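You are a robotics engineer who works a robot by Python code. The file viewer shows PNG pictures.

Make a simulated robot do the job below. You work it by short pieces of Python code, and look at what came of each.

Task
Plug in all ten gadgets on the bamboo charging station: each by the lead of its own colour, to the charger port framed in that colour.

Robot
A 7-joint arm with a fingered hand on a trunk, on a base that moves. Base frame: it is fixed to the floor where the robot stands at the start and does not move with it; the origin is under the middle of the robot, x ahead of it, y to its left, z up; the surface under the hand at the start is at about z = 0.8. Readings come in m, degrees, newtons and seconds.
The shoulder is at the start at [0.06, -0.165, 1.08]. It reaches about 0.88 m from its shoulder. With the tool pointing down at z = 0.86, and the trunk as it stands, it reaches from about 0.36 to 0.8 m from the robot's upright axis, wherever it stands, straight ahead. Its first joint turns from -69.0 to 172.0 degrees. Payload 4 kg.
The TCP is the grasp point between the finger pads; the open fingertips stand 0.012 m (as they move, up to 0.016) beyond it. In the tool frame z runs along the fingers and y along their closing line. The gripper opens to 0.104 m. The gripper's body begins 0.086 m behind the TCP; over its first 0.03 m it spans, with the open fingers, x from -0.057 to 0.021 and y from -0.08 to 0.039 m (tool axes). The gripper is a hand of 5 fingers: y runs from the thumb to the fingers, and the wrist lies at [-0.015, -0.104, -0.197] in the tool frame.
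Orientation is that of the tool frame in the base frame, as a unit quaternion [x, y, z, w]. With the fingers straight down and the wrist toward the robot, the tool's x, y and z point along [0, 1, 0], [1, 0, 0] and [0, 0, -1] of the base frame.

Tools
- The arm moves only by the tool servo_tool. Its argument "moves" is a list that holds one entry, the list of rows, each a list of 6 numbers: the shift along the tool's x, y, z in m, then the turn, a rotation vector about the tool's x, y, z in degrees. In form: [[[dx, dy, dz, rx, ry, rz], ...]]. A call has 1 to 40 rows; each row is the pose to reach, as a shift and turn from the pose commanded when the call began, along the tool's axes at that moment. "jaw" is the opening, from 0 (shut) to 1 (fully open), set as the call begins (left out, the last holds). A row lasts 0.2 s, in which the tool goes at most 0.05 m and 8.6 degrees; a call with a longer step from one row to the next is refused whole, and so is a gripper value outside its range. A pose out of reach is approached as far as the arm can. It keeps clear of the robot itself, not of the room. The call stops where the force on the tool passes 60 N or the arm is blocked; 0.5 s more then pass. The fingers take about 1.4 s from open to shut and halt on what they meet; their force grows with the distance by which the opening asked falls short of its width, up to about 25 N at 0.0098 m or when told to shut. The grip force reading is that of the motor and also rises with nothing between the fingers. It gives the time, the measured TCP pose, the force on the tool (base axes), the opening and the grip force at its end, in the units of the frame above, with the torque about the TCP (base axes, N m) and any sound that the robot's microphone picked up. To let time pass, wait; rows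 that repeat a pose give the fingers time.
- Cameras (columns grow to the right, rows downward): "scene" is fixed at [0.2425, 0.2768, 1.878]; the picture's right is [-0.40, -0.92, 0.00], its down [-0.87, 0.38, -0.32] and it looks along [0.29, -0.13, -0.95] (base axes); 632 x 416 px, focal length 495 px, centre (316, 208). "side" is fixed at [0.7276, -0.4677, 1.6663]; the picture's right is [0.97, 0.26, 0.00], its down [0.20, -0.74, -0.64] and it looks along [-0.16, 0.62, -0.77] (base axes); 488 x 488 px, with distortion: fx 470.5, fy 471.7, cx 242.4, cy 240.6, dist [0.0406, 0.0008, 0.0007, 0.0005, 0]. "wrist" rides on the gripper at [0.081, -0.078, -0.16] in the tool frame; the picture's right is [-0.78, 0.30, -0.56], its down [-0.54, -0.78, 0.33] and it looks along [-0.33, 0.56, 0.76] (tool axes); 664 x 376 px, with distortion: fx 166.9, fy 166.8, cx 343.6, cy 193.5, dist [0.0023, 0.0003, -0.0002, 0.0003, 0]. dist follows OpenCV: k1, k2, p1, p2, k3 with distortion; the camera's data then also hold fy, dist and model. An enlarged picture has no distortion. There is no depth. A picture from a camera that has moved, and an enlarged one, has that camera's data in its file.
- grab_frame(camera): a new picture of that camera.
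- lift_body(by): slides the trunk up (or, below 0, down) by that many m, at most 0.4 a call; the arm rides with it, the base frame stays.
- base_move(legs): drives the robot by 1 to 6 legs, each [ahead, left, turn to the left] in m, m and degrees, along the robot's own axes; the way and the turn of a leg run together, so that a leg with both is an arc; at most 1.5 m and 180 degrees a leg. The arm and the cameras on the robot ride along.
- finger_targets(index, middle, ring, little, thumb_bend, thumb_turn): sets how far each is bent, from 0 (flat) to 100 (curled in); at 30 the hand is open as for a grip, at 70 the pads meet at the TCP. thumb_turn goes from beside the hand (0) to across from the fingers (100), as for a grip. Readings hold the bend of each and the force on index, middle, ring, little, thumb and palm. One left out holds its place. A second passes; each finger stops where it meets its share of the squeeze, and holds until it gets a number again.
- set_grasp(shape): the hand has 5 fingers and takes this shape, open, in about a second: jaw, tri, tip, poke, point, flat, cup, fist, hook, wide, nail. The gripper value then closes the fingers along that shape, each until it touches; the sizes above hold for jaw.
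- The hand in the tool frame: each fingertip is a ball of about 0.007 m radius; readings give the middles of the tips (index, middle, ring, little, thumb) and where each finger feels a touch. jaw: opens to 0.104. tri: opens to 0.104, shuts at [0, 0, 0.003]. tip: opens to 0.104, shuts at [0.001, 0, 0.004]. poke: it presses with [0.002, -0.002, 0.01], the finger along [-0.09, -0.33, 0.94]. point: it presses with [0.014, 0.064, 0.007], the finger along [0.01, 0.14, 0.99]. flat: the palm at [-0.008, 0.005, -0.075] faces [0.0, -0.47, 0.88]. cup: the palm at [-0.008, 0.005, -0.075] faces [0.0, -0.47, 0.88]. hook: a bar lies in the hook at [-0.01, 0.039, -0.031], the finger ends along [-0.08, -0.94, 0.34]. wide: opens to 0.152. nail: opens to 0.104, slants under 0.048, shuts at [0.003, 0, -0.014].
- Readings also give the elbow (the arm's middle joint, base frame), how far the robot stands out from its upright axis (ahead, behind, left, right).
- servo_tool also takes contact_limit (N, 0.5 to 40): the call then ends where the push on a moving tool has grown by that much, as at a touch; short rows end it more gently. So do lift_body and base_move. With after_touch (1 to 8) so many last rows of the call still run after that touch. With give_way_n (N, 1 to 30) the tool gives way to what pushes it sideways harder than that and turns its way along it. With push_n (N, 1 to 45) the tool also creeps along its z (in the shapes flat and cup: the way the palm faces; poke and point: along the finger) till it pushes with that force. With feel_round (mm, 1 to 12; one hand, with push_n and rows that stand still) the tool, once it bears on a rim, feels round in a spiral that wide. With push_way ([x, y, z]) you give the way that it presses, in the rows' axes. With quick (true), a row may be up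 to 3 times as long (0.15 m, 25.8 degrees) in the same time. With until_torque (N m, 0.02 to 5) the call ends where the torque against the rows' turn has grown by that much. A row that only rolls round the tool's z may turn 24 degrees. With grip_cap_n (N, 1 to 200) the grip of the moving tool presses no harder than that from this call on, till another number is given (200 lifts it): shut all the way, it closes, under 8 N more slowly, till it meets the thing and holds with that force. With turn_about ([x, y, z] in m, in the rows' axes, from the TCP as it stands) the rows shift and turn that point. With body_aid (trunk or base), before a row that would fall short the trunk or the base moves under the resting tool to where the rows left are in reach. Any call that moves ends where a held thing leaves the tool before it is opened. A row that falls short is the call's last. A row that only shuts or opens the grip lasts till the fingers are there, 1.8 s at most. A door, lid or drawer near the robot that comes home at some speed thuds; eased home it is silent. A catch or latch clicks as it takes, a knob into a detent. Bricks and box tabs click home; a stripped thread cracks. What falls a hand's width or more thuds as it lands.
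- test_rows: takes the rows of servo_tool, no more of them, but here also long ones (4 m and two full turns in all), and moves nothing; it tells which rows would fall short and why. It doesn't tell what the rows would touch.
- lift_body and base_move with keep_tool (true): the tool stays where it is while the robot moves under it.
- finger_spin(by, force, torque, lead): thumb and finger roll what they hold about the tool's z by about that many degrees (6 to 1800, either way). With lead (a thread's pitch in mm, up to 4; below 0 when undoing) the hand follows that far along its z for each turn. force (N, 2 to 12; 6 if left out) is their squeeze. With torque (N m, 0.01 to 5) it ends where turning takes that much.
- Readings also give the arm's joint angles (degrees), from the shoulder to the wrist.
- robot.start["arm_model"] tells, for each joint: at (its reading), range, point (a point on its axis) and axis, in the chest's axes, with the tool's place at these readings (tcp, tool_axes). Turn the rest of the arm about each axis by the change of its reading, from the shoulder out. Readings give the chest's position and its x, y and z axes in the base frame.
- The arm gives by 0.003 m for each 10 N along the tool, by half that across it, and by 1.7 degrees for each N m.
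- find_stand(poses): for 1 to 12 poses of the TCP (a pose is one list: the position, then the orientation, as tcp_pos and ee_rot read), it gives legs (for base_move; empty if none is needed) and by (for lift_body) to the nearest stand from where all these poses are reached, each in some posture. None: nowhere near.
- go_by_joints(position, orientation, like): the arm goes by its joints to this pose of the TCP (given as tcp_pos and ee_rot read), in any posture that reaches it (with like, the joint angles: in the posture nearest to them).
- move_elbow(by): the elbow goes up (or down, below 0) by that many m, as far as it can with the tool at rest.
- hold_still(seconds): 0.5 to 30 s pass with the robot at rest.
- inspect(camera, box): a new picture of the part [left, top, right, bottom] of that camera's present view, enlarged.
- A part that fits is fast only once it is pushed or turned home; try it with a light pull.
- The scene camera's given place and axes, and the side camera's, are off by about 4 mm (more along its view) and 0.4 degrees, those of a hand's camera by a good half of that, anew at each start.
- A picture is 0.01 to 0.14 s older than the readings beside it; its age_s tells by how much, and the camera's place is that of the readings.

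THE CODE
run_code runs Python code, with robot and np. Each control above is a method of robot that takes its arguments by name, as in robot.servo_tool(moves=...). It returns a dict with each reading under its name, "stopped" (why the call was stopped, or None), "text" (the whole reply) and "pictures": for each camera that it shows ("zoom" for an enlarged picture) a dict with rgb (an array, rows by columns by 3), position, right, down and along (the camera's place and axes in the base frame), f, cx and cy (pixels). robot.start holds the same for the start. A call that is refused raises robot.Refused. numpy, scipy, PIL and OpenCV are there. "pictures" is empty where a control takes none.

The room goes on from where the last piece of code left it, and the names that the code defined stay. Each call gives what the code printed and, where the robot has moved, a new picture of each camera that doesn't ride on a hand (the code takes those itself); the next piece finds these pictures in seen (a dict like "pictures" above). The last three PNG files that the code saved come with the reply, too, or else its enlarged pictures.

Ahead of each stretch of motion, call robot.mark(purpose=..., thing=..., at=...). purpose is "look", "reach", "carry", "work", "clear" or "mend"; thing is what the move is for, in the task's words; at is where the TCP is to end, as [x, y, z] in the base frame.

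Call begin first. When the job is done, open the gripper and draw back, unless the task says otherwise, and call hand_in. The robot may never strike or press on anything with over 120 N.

Request:
begin()

```text
The code runs in /workdir/runs/start0.
time: 0.0
tcp_pos: [0.5109, -0.108, 1.1635]
ee_rot: [0.707, 0.707, 0.0, -0.002]
ft_force: [-0.1, 0.5, -0.7]
torque: [0.01, 0.0, 0.0]
width: 0.1038
grasp_force: 0.0
shape: jaw
bend: [30.0, 30.0, 30.0, 30.0, 30.0, 97.0]
finger forces: [0.1, 0.0, 0.0, 0.0, 0.1, 0.0]
fingertips: [[0.0054, 0.0582, 0.0031], [-0.0111, 0.0593, 0.0042], [-0.0283, 0.0594, 0.0004], [-0.0431, 0.057, -0.0194], [-0.0006, -0.0586, 0.0019]]
joint angles: [104.4, 37.3, -56.1, 102.0, -104.6, 112.2, -123.6]
elbow: [0.3276, -0.3593, 1.1621]
trunk travel left (down, up): [-0.575, 0.335]
robot x, y, heading: [-0.0001, 0.0001, 0.3]
stands out: [0.587, 0.24, 0.24, 0.44]
chest position: [0.0017, -0.0015, 1.08]
chest axes: [[1.0, 0.0, -0.0026], [0.0, 1.0, 0.0024], [0.0026, -0.0024, 1.0]]
at 0 s; pictures: scene, side
```

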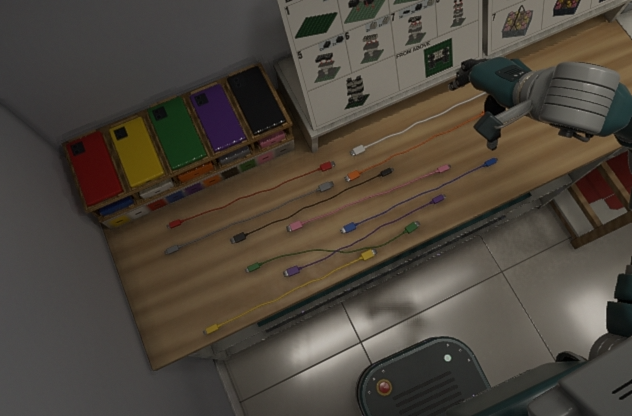

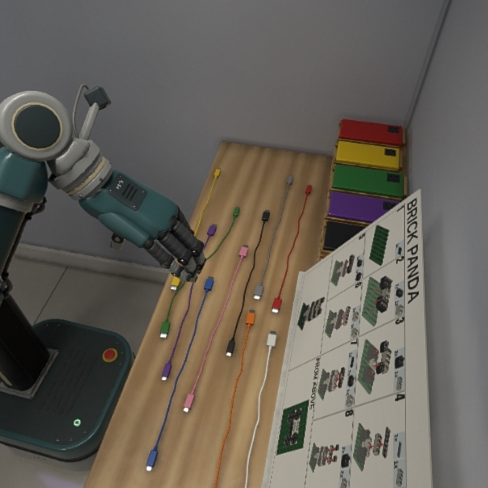

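```python
import numpy as np
from PIL import Image
print(robot.start.keys())
print(robot.start['arm_model'])
for k,v in robot.start['pictures'].items():
    print(k,{a:(b if a!='rgb' else b.shape) for a,b in v.items()})
r=robot.inspect(camera='scene',box=[50,50,310,240])
print({a:(b if a!='rgb' else b.shape) for a,b in r['pictures']['zoom'].items()})
Image.fromarray(r['pictures']['zoom']['rgb']).save('a.png')
r=robot.inspect(camera='side',box=[300,100,440,280])
Image.fromarray(r['pictures']['zoom']['rgb']).save('b.png')
r=robot.grab_frame(camera='wrist')
Image.fromarray(r['pictures']['wrist']['rgb']).save('c.png')
```

```text
dict_keys(['stopped', 'text', 'time', 'tcp_pos', 'ee_rot', 'ft_force', 'torque', 'width', 'grasp_force', 'shape', 'bend', 'finger forces', 'fingertips', 'joint angles', 'elbow', 'trunk travel left (down, up)', 'robot x, y, heading', 'stands out', 'chest position', 'chest axes', 'pictures', 'arm_model'])
{'at': [104.44, 37.34, -56.15, 102.02, -104.6, 112.19, -123.6], 'range': [[-66.0, 170.0], [-23.0, 147.0], [-147.0, 147.0], [2.0, 144.0], [-164.0, 164.0], [-115.0, 115.0], [-172.0, 172.0]], 'point': [[0.0572, -0.0925, 0.0003], [0.0572, -0.1625, 0.0004], [0.1357, -0.2243, 0.021], [0.3258, -0.3553, 0.0823], [0.3606, -0.2852, 0.1512], [0.3996, -0.1168, 0.2835], [0.4329, -0.117, 0.2397]], 'axis': [[0.0, -1.0, 0.0024], [0.2518, -0.0023, -0.9678], [0.7694, -0.6061, 0.2016], [-0.5361, -0.4412, 0.7197], [0.1793, 0.7736, 0.6078], [-0.6631, 0.5515, -0.5062], [0.6052, -0.003, -0.7961]], 'slides': [False, False, False, False, False, False, False], 'tcp': [0.5049, -0.1026, 0.0866], 'tool_axes': [[0.0, 1.0, -0.0037], [1.0, 0.0, 0.0042], [0.0042, -0.0037, -1.0]]}
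scene {'position': array([0.2425, 0.2768, 1.878 ]), 'right': array([-0.3973, -0.9177,  0.    ]), 'down': array([-0.8703,  0.3768, -0.3172]), 'along': array([ 0.2911, -0.126 , -0.9484]), 'f': 495.4, 'cx': 316.0, 'cy': 208.0, 'age_s': 0.025, 'rgb': (416, 632, 3)}
wrist {'position': array([ 0.4327, -0.0271,  1.3246]), 'right': array([ 0.2973, -0.776 ,  0.5563]), 'down': array([-0.7781, -0.5347, -0.3298]), 'along': array([ 0.5534, -0.3347, -0.7627]), 'f': 166.9, 'cx': 343.6, 'cy': 193.5, 'fy': 166.8, 'dist': array([ 0.0023,  0.0003, -0.0002,  0.0003,  0.    ]), 'model': 'radial', 'age_s': 0.043, 'rgb': (376, 664, 3)}
side {'position': array([ 0.7276, -0.4677,  1.6663]), 'right': array([0.9666, 0.2562, 0.    ]), 'down': array([ 0.1966, -0.7419, -0.6411]), 'along': array([-0.1643,  0.6197, -0.7675]), 'f': 470.5, 'cx': 242.4, 'cy': 240.6, 'fy': 471.7, 'dist': array([0.0406, 0.0008, 0.0007, 0.0005, 0.    ]), 'model': 'radial', 'age_s': 0.025, 'rgb': (488, 488, 3)}
{'position': array([0.2425, 0.2768, 1.878 ]), 'right': array([-0.3973, -0.9177,  0.    ]), 'down': array([-0.8703,  0.3768, -0.3172]), 'along': array([ 0.2911, -0.126 , -0.9484]), 'f': 1084.6, 'cx': 613.8, 'cy': 345.9, 'age_s': 0.025, 'rgb': (416, 632, 3)}
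at 0 s; pictures: a.png, b.png, c.png
```

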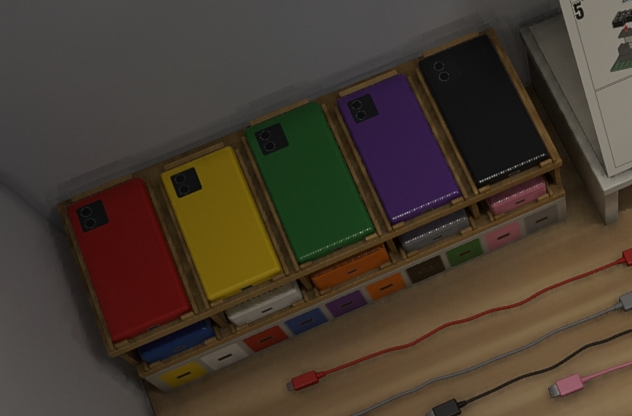

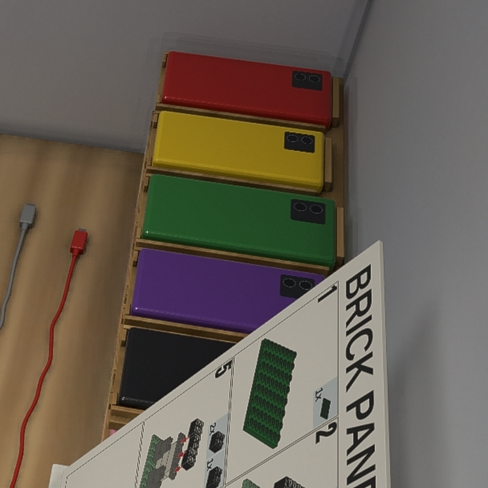

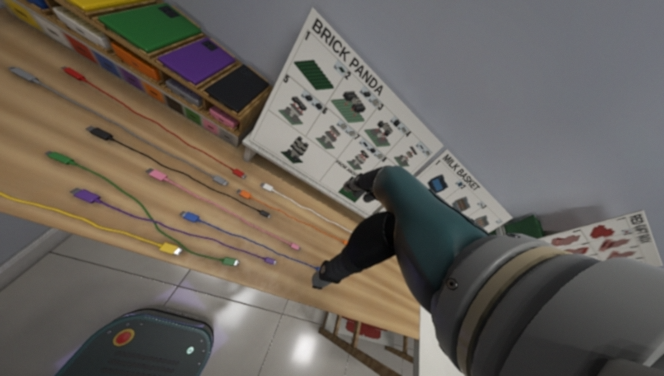

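```python
import cv2
def zoom(cam,box,name=None,gain=1.0,scale=1):
    r=robot.inspect(camera=cam,box=list(box))
    p=r['pictures']['zoom']
    if name:
        im=p['rgb'].astype(float)
        im=(255*(np.clip(im/255*gain,0,1))).astype(np.uint8)
        if scale!=1: im=cv2.resize(im,None,fx=scale,fy=scale,interpolation=cv2.INTER_CUBIC)
        Image.fromarray(im).save(name)
    return p
z1=zoom('scene',[85,165,190,235],'a.png',2.0,2)
z2=zoom('scene',[140,140,245,210],'b.png',2.0,2)
z3=zoom('scene',[205,110,310,180],'c.png',2.0,2)
for z in (z1,z2,z3): print(z['f'],z['cx'],z['cy'],z['rgb'].shape)
```

```text
2943.9 1376.8 255.5 (416, 632, 3)
2943.9 1049.9 404.1 (416, 632, 3)
2943.9 663.7 582.4 (416, 632, 3)
at 0 s; pictures: a.png, b.png, c.png
```

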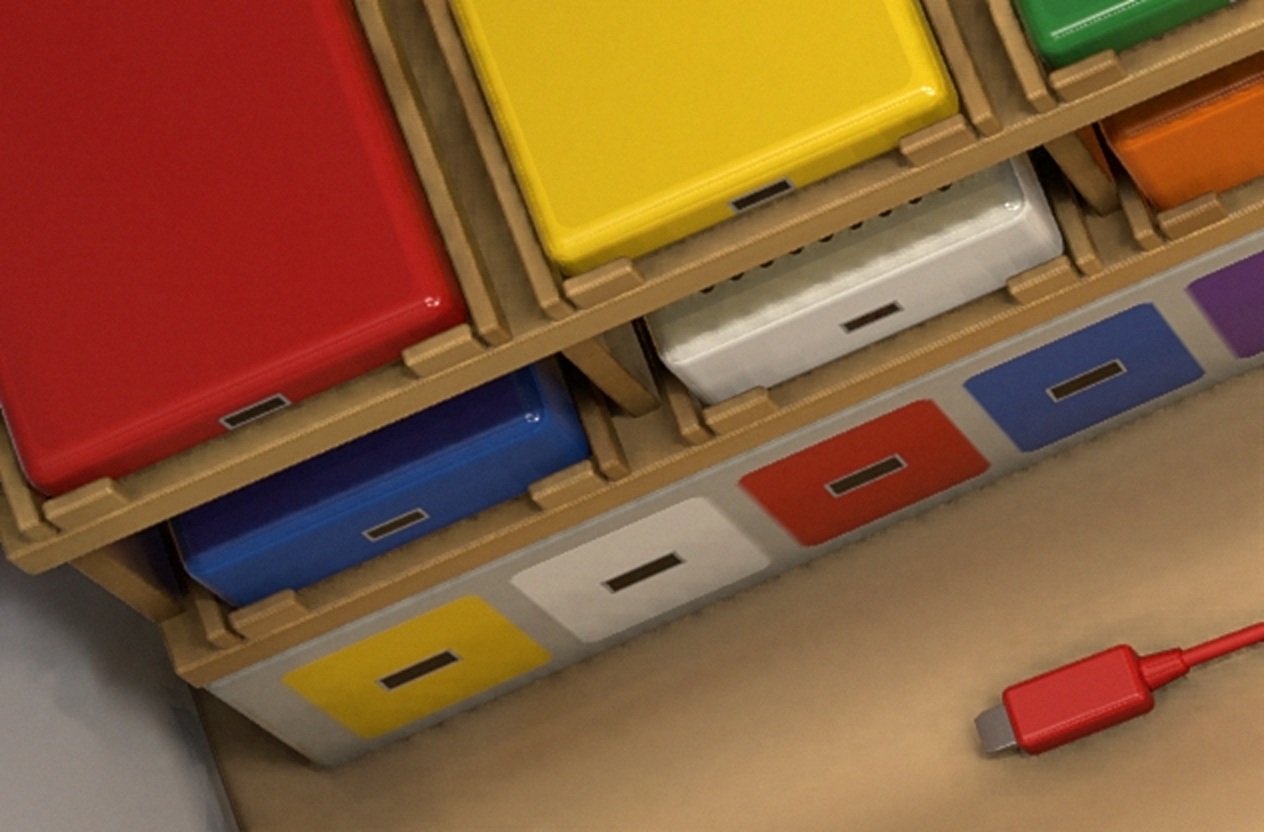

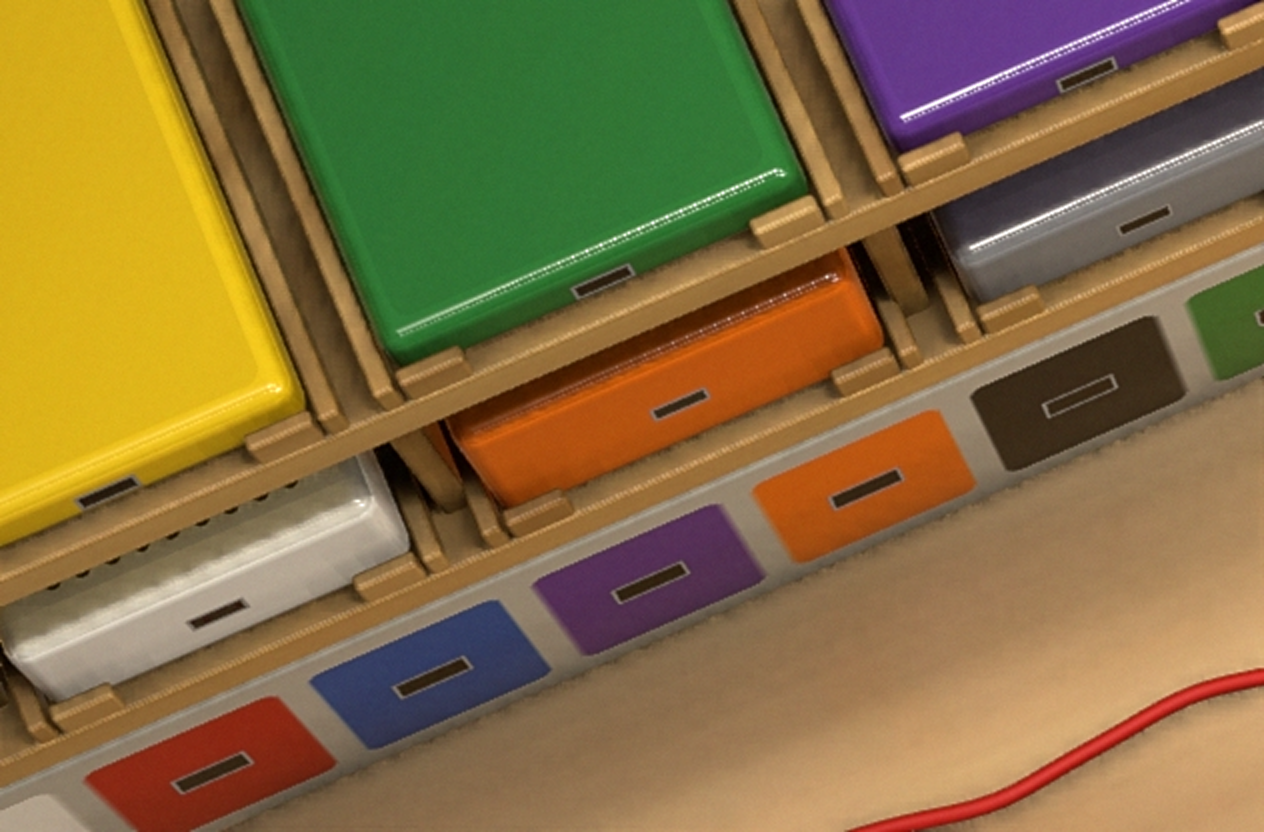

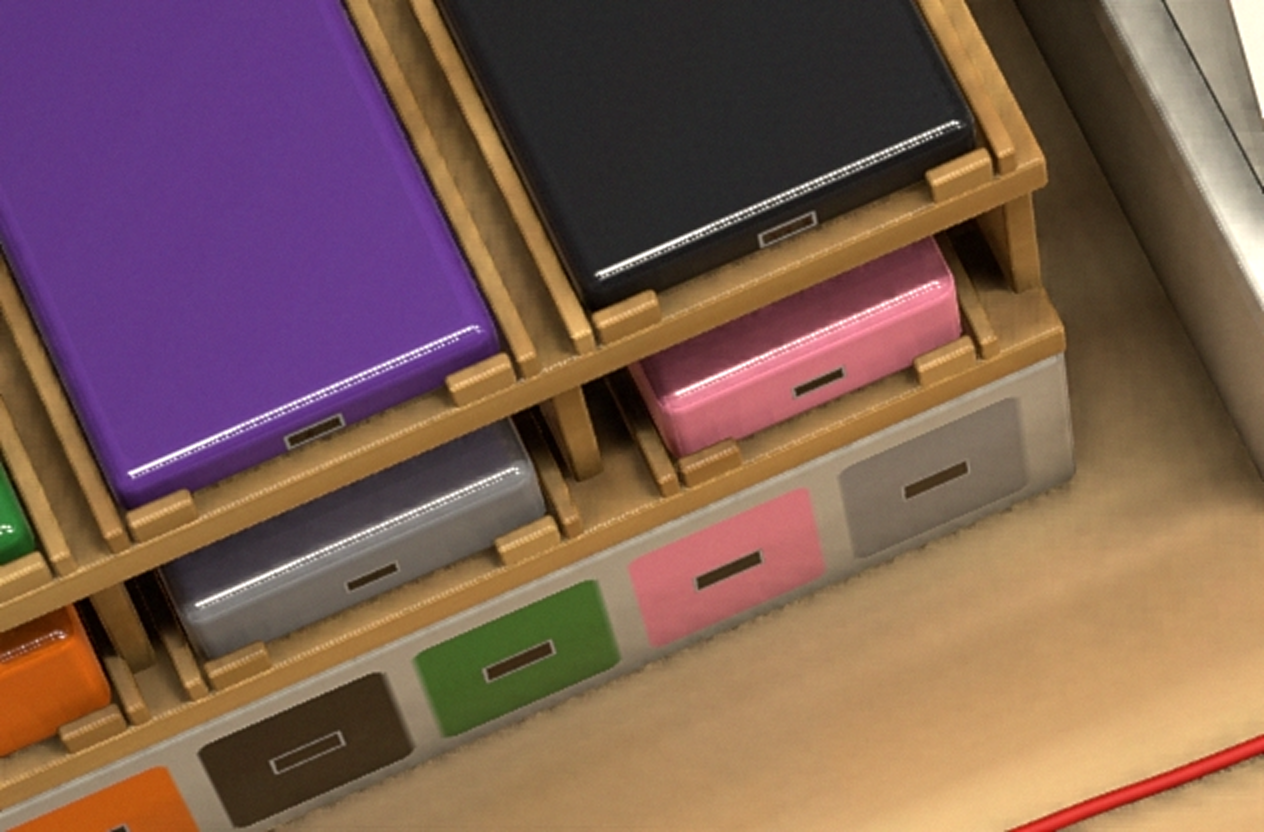

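```python
z4=zoom('scene',[150,200,310,305],'a.png',1.8,2)
z5=zoom('scene',[300,130,460,235],'b.png',1.8,2)
z6=zoom('scene',[270,200,430,305],'c.png',1.8,2)
```

```text
at 0 s; pictures: a.png, b.png, c.png
```

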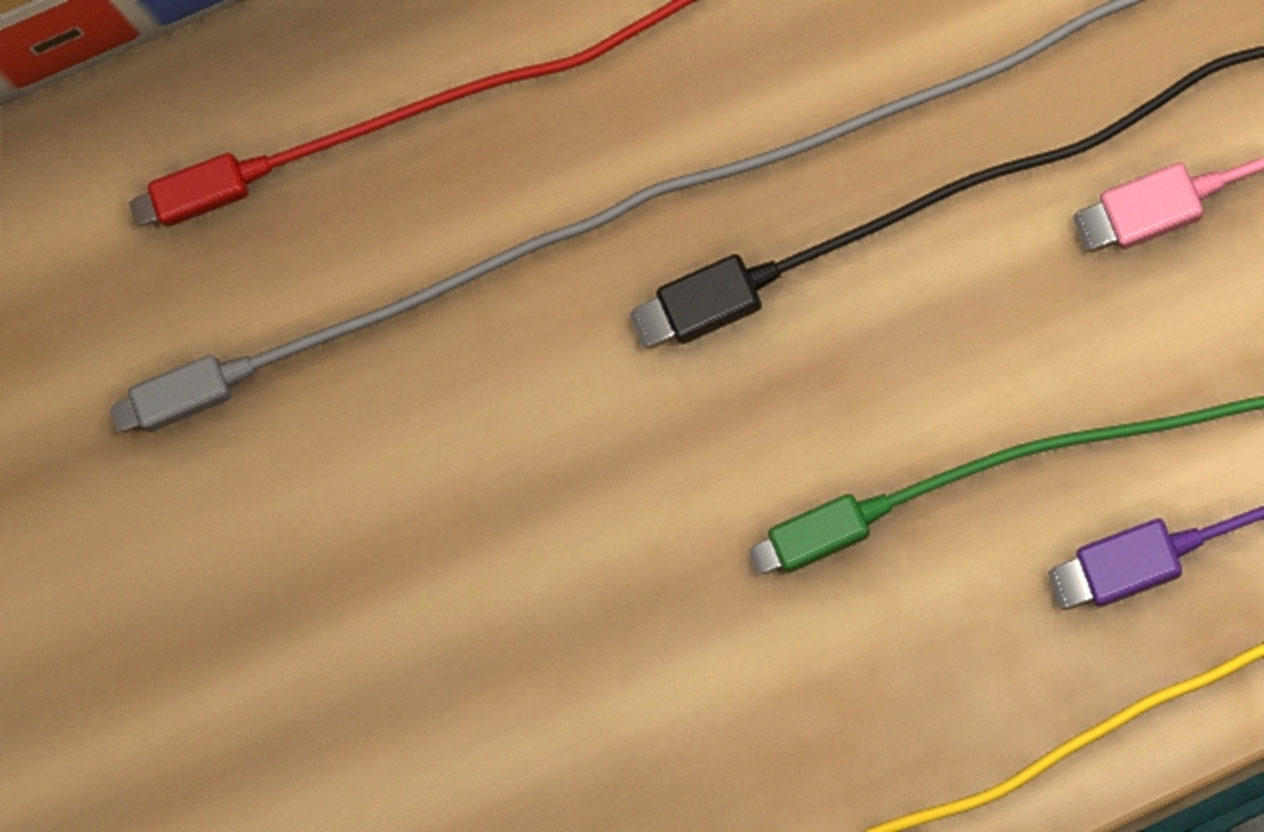

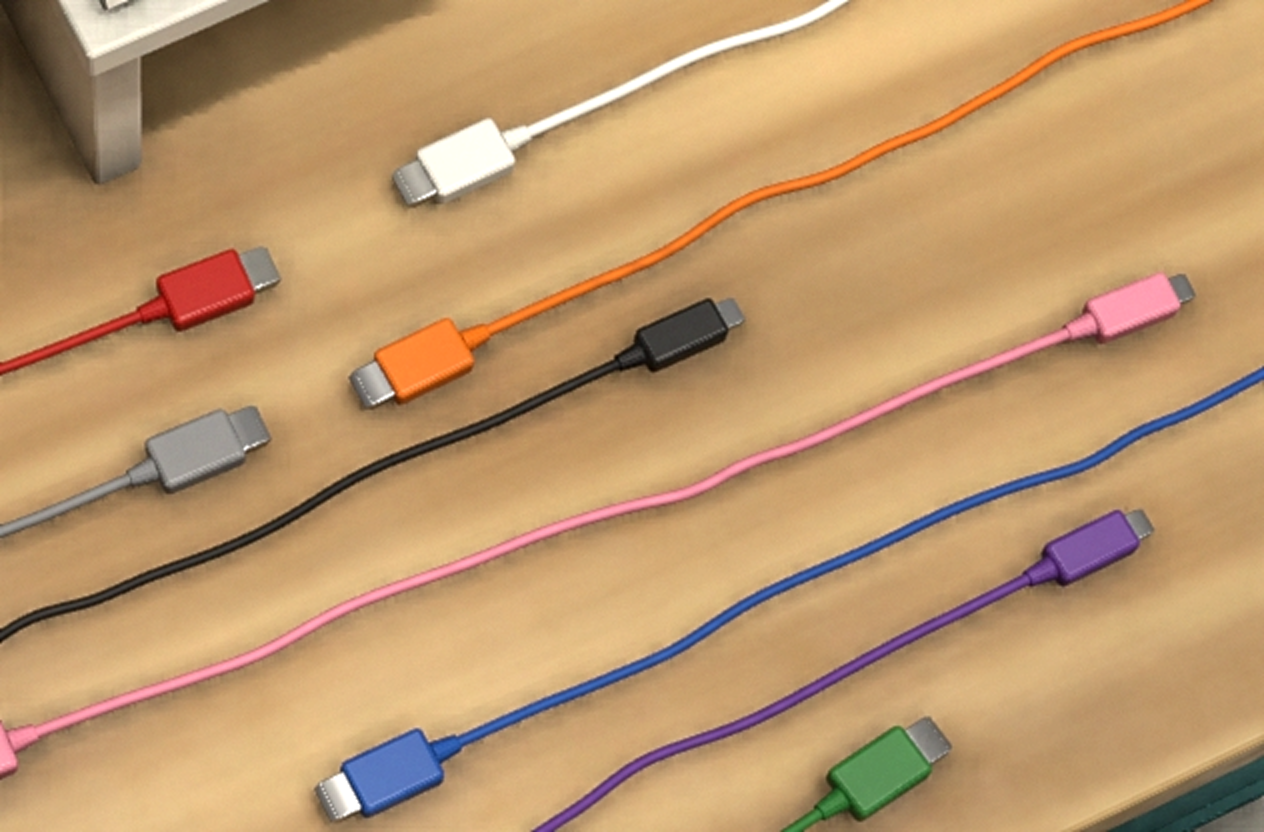

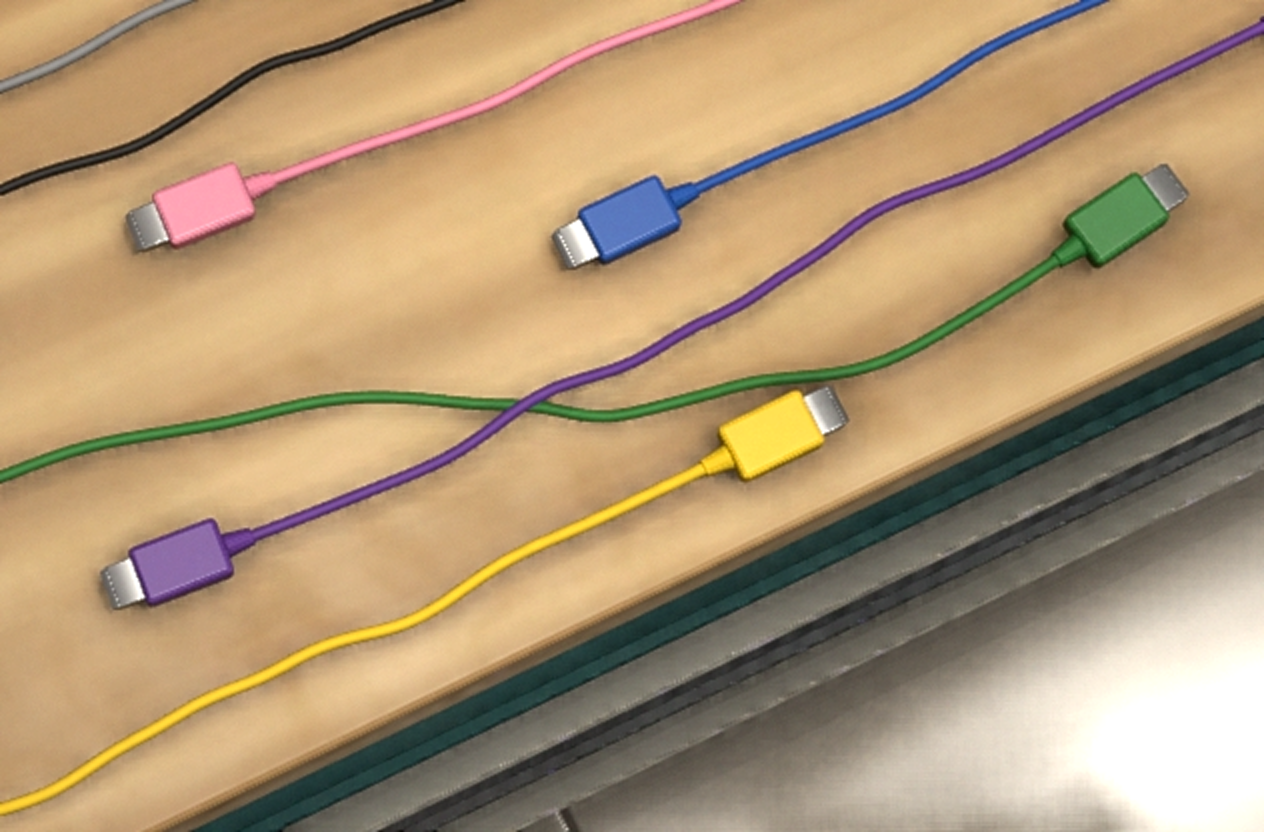

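```python
def ray(p,u,v):
    if 'dist' in p and p.get('dist') is not None:
        K=np.array([[p['f'],0,p['cx']],[0,p.get('fy',p['f']),p['cy']],[0,0,1]])
        x,y=cv2.undistortPoints(np.array([[[u,v]]],float),K,np.array(p['dist'],float))[0,0]
    else:
        x=(u-p['cx'])/p['f']; y=(v-p['cy'])/p.get('fy',p['f'])
    d=x*np.array(p['right'])+y*np.array(p['down'])+np.array(p['along'])
    return np.array(p['position'],float),d/np.linalg.norm(d)
def proj(p,P):
    P=np.atleast_2d(P)-np.array(p['position'])
    c=np.stack([P@np.array(p['right']),P@np.array(p['down']),P@np.array(p['along'])],1)
    x=c[:,0]/c[:,2]; y=c[:,1]/c[:,2]
    if p.get('dist') is not None:
        k1,k2,p1,p2,k3=p['dist']; r2=x*x+y*y; f=1+k1*r2+k2*r2*r2+k3*r2**3
        x,y=x*f+2*p1*x*y+p2*(r2+2*x*x), y*f+p1*(r2+2*y*y)+2*p2*x*y
    return np.stack([x*p['f']+p['cx'],y*p.get('fy',p['f'])+p['cy']],1)
def onz(p,u,v,z):
    o,d=ray(p,u,v); return o+d*(z-o[2])/d[2]
def tri(rays):
    A=np.zeros((3,3));b=np.zeros(3)
    for o,d in rays:
        M=np.eye(3)-np.outer(d,d);A+=M;b+=M@o
    P=np.linalg.solve(A,b)
    return P,[np.linalg.norm(np.cross(P-o,d)) for o,d in rays]
s1=zoom('side',[190,155,330,295],'a.png',1.4,2)
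s2=zoom('side',[150,265,290,405],'b.png',1.4,2)
s3=zoom('side',[130,348,270,488],'c.png',1.4,2)
print(s1['f'],s1['cx'],s1['cy'],s1.keys())
```

```text
1641.6 182.7 298.2 dict_keys(['position', 'right', 'down', 'along', 'f', 'cx', 'cy', 'age_s', 'rgb'])
at 0 s; pictures: a.png, b.png, c.png
```

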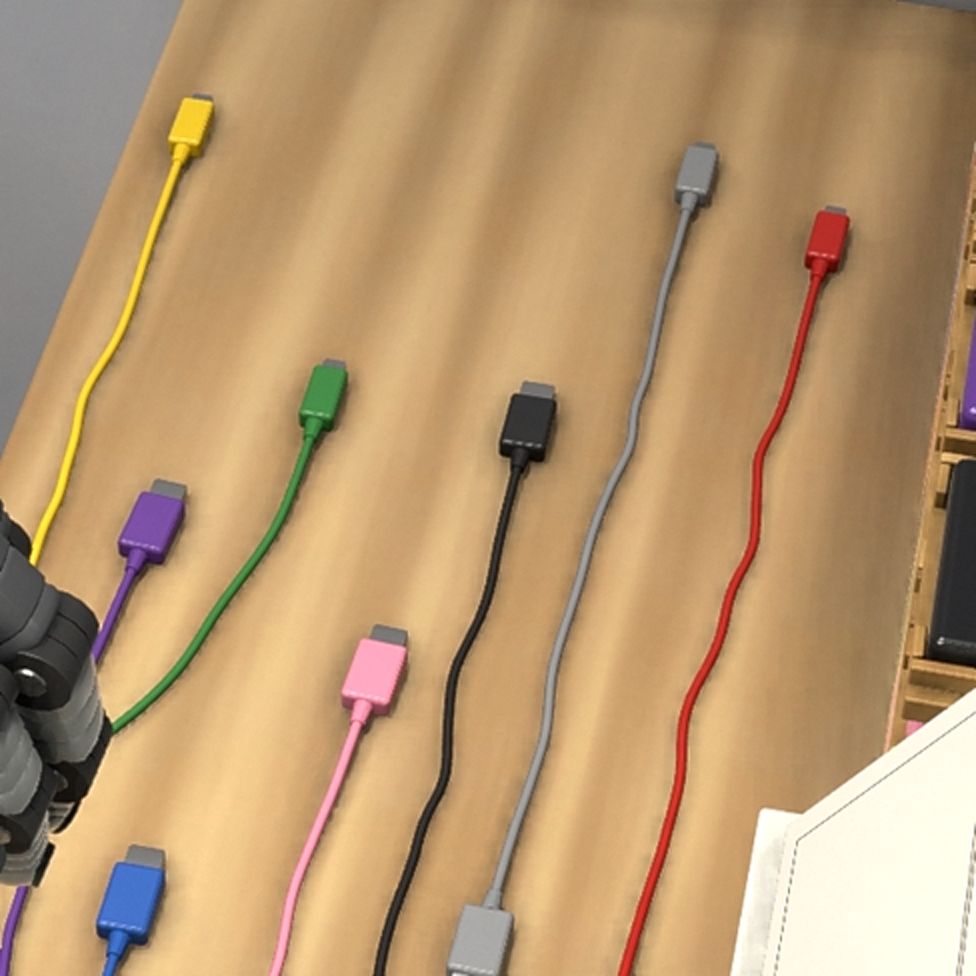

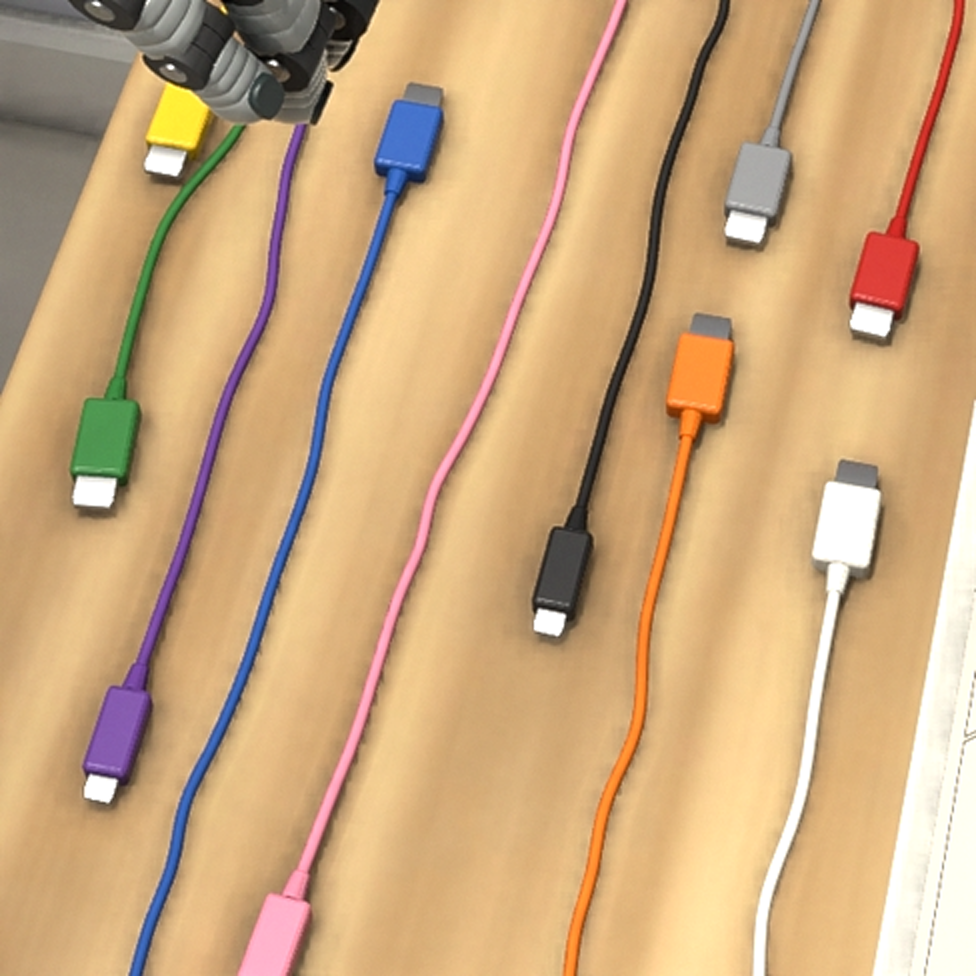

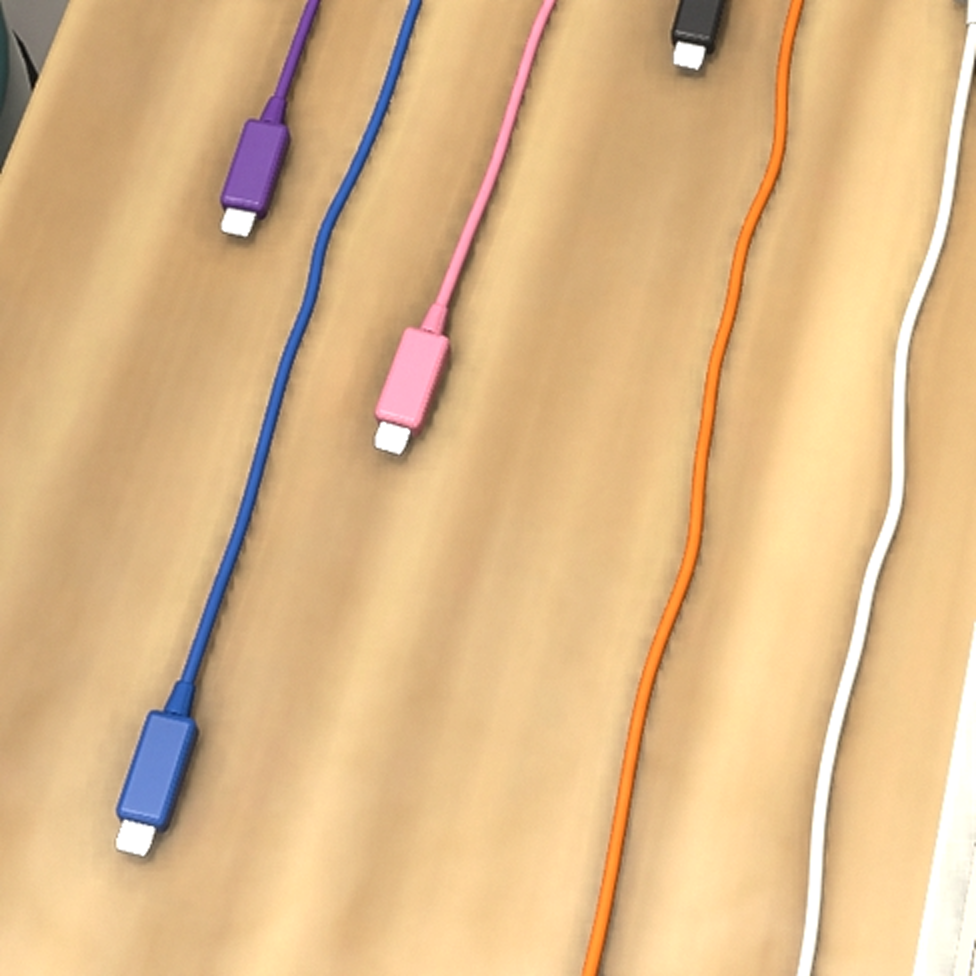

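```python
np.set_printoptions(precision=4,suppress=True,linewidth=150)
obs={'redC':((z4,196,186),(s1,828,236)),'greyC':((z4,177,390),(s1,697,171)),'blackA':((z4,708,296),(s1,528,423)),
'greenC':((z4,817,530),(s1,324,393)),'purpleA':((z4,1128,559),(s1,151,523)),'pinkA':((z4,1151,202),(s1,375,672)),
'blueA':((z5,392,770),(s2,409,136)),'greyA':((z5,194,447),(s2,758,176)),'redA':((z5,205,286),(s2,885,269)),
'orangeA':((z5,423,357),(s2,700,373)),'whiteA':((z5,466,157),(s2,847,522)),'blackC':((z5,681,332),(s2,563,567)),
'purpleC':((z5,1091,545),(s2,118,728)),'greenA':((z5,880,770),(s2,105,437)),'pinkC':((z5,1132,304),(s3,412,375))}
for k,o in obs.items():
    P,e=tri([ray(p,u/2,v/2) for p,u,v in o]); print(k,P,np.round(e,4))
S=robot.start['pictures']
for n,(u,v) in {'tableFL':(153,370),'tableBL':(100,225),'edge1':(400,262),'edge2':(600,163),'stand leg':(313,152)}.items():
    print(n,onz(S['scene'],u,v,0.8))
for n,(p,u,v) in {'chargerBL':(z1,325,768),'chargerBR':(z3,1073,480)}.items():
    print(n,onz(p,u/2,v/2,0.8))
```

```text
redC [0.6656 0.442  0.8054] [0.0008 0.0008]
greyC [0.611  0.4659 0.8042] [0.0007 0.0007]
blackA [0.5776 0.3194 0.8052] [0.0015 0.0015]
greenC [0.5028 0.3155 0.8045] [0.0017 0.0017]
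purpleA [0.461  0.2394 0.8052] [0.002 0.002]
pinkA [0.5534 0.1939 0.8067] [0.0021 0.0021]
blueA [0.5015 0.0848 0.8075] [0.0029 0.0029]
greyA [0.6127 0.097  0.81  ] [0.0022 0.0022]
redA [0.6582 0.0735 0.8102] [0.0024 0.0024]
orangeA [0.6122 0.0238 0.8098] [0.0026 0.0026]
whiteA [ 0.6653 -0.0144  0.8119] [0.0029 0.0029]
blackC [ 0.5894 -0.0487  0.8107] [0.0032 0.0032]
purpleC [ 0.4829 -0.1277  0.8107] [0.0041 0.0041]
greenA [ 0.4466 -0.0418  0.8086] [0.0036 0.0036]
pinkC [ 0.5445 -0.1738  0.8121] [0.0039 0.0039]
tableFL [0.3831 0.5833 0.8   ]
tableBL [0.7307 0.5994 0.8   ]
edge1 [0.3838 0.013  0.8   ]
edge2 [ 0.4094 -0.5277  0.8   ]
stand leg [0.7054 0.0842 0.8   ]
chargerBL [0.7097 0.5781 0.8   ]
chargerBR [0.7268 0.1229 0.8   ]
at 0 s; pictures: none, as the robot has not moved
```

```python
def save(im,name,gain=1.0,scale=1,gamma=1.0):
    im=(255*np.clip((im.astype(float)/255*gain),0,1)**gamma).astype(np.uint8)
    if scale!=1: im=cv2.resize(im,None,fx=scale,fy=scale,interpolation=cv2.INTER_CUBIC)
    Image.fromarray(im).save(name)
save(S['scene']['rgb'],'a.png',2.0,2,0.8)
save(S['side']['rgb'],'b.png',1.4,2,0.9)
z7=zoom('scene',[100,270,320,416],'c.png',2.5,2)
```

```text
at 0 s; pictures: a.png, b.png, c.png
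```

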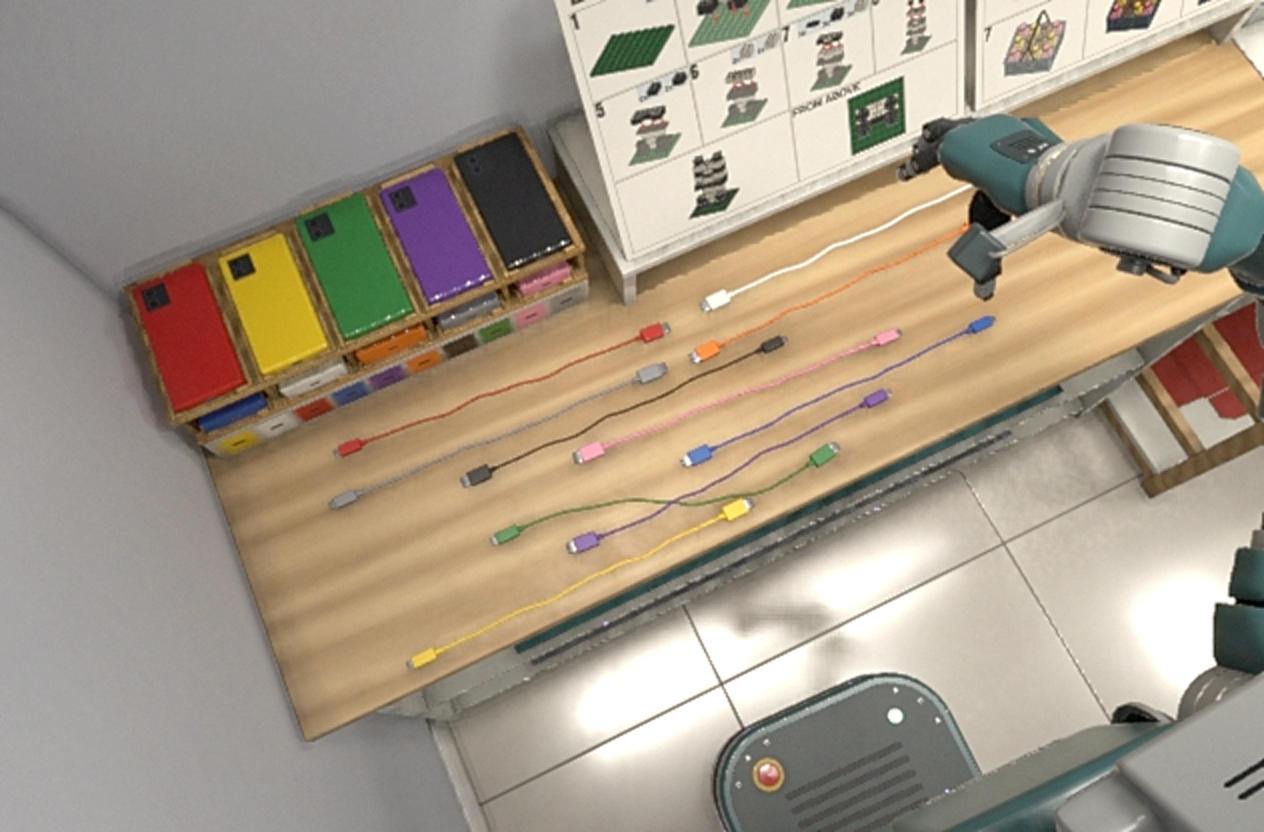

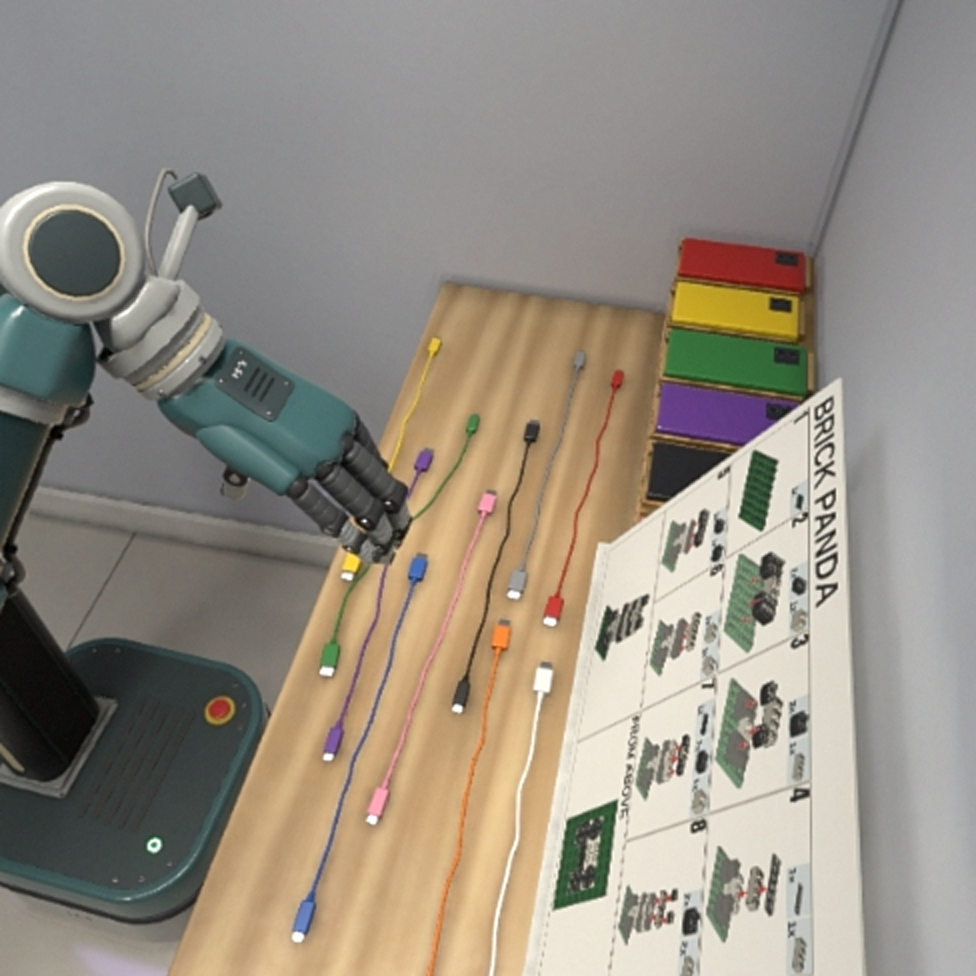

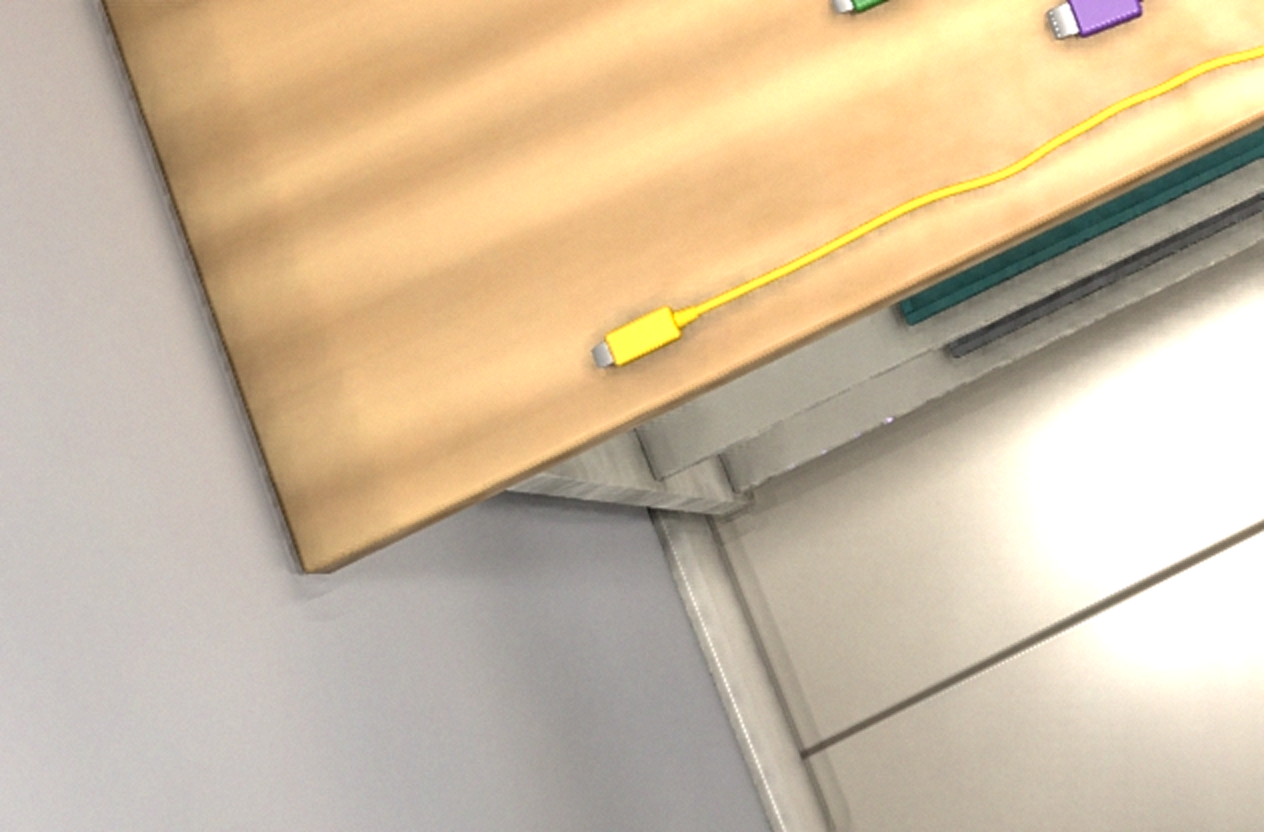

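```python
import time, os
print(os.cpu_count())
for n,(u,v) in {'skirt1':(803,755),'skirt0':(712,520),'skirt2':(835,830)}.items(): print(n,onz(z7,u/2,v/2,0))
for n,(u,v) in {'corner':(305,572),'left':(105,5),'front':(1260,115)}.items(): print(n,onz(z7,u/2,v/2,0.8))
print(onz(S['side'],445/2,283/2,.8),onz(S['side'],660/2,312/2,.8))
t=time.time()
h1=zoom('side',[0,70,230,300],'a.png',1.4,2)
h2=zoom('scene',[430,30,632,163],'b.png',1.8,2)
h3=zoom('wrist',[270,130,560,310],'c.png',1.5,2)
print(time.time()-t)
print({a:(b if a!='rgb' else b.shape) for a,b in h3.items()})
print([m for m in dir(robot) if not m.startswith('_')])
```

```text
2
skirt1 [0.2605 0.5616 0.    ]
skirt0 [0.414  0.5656 0.    ]
skirt2 [0.2124 0.5587 0.    ]
corner [0.3827 0.5843 0.8   ]
left [0.613  0.5925 0.8   ]
front [0.3968 0.2    0.8   ]
[0.3904 0.5786 0.8   ] [0.701 0.594 0.8  ]
4.87755560874939
{'position': array([ 0.4327, -0.0271,  1.3246]), 'right': array([ 0.2973, -0.776 ,  0.5563]), 'down': array([-0.7781, -0.5347, -0.3298]), 'along': array([ 0.5534, -0.3347, -0.7627]), 'f': 349.6, 'cx': 183.7, 'cy': 132.9, 'age_s': 0.043, 'rgb': (377, 664, 3)}
['Refused', 'start']
at 0 s; pictures: a.png, b.png, c.png
```

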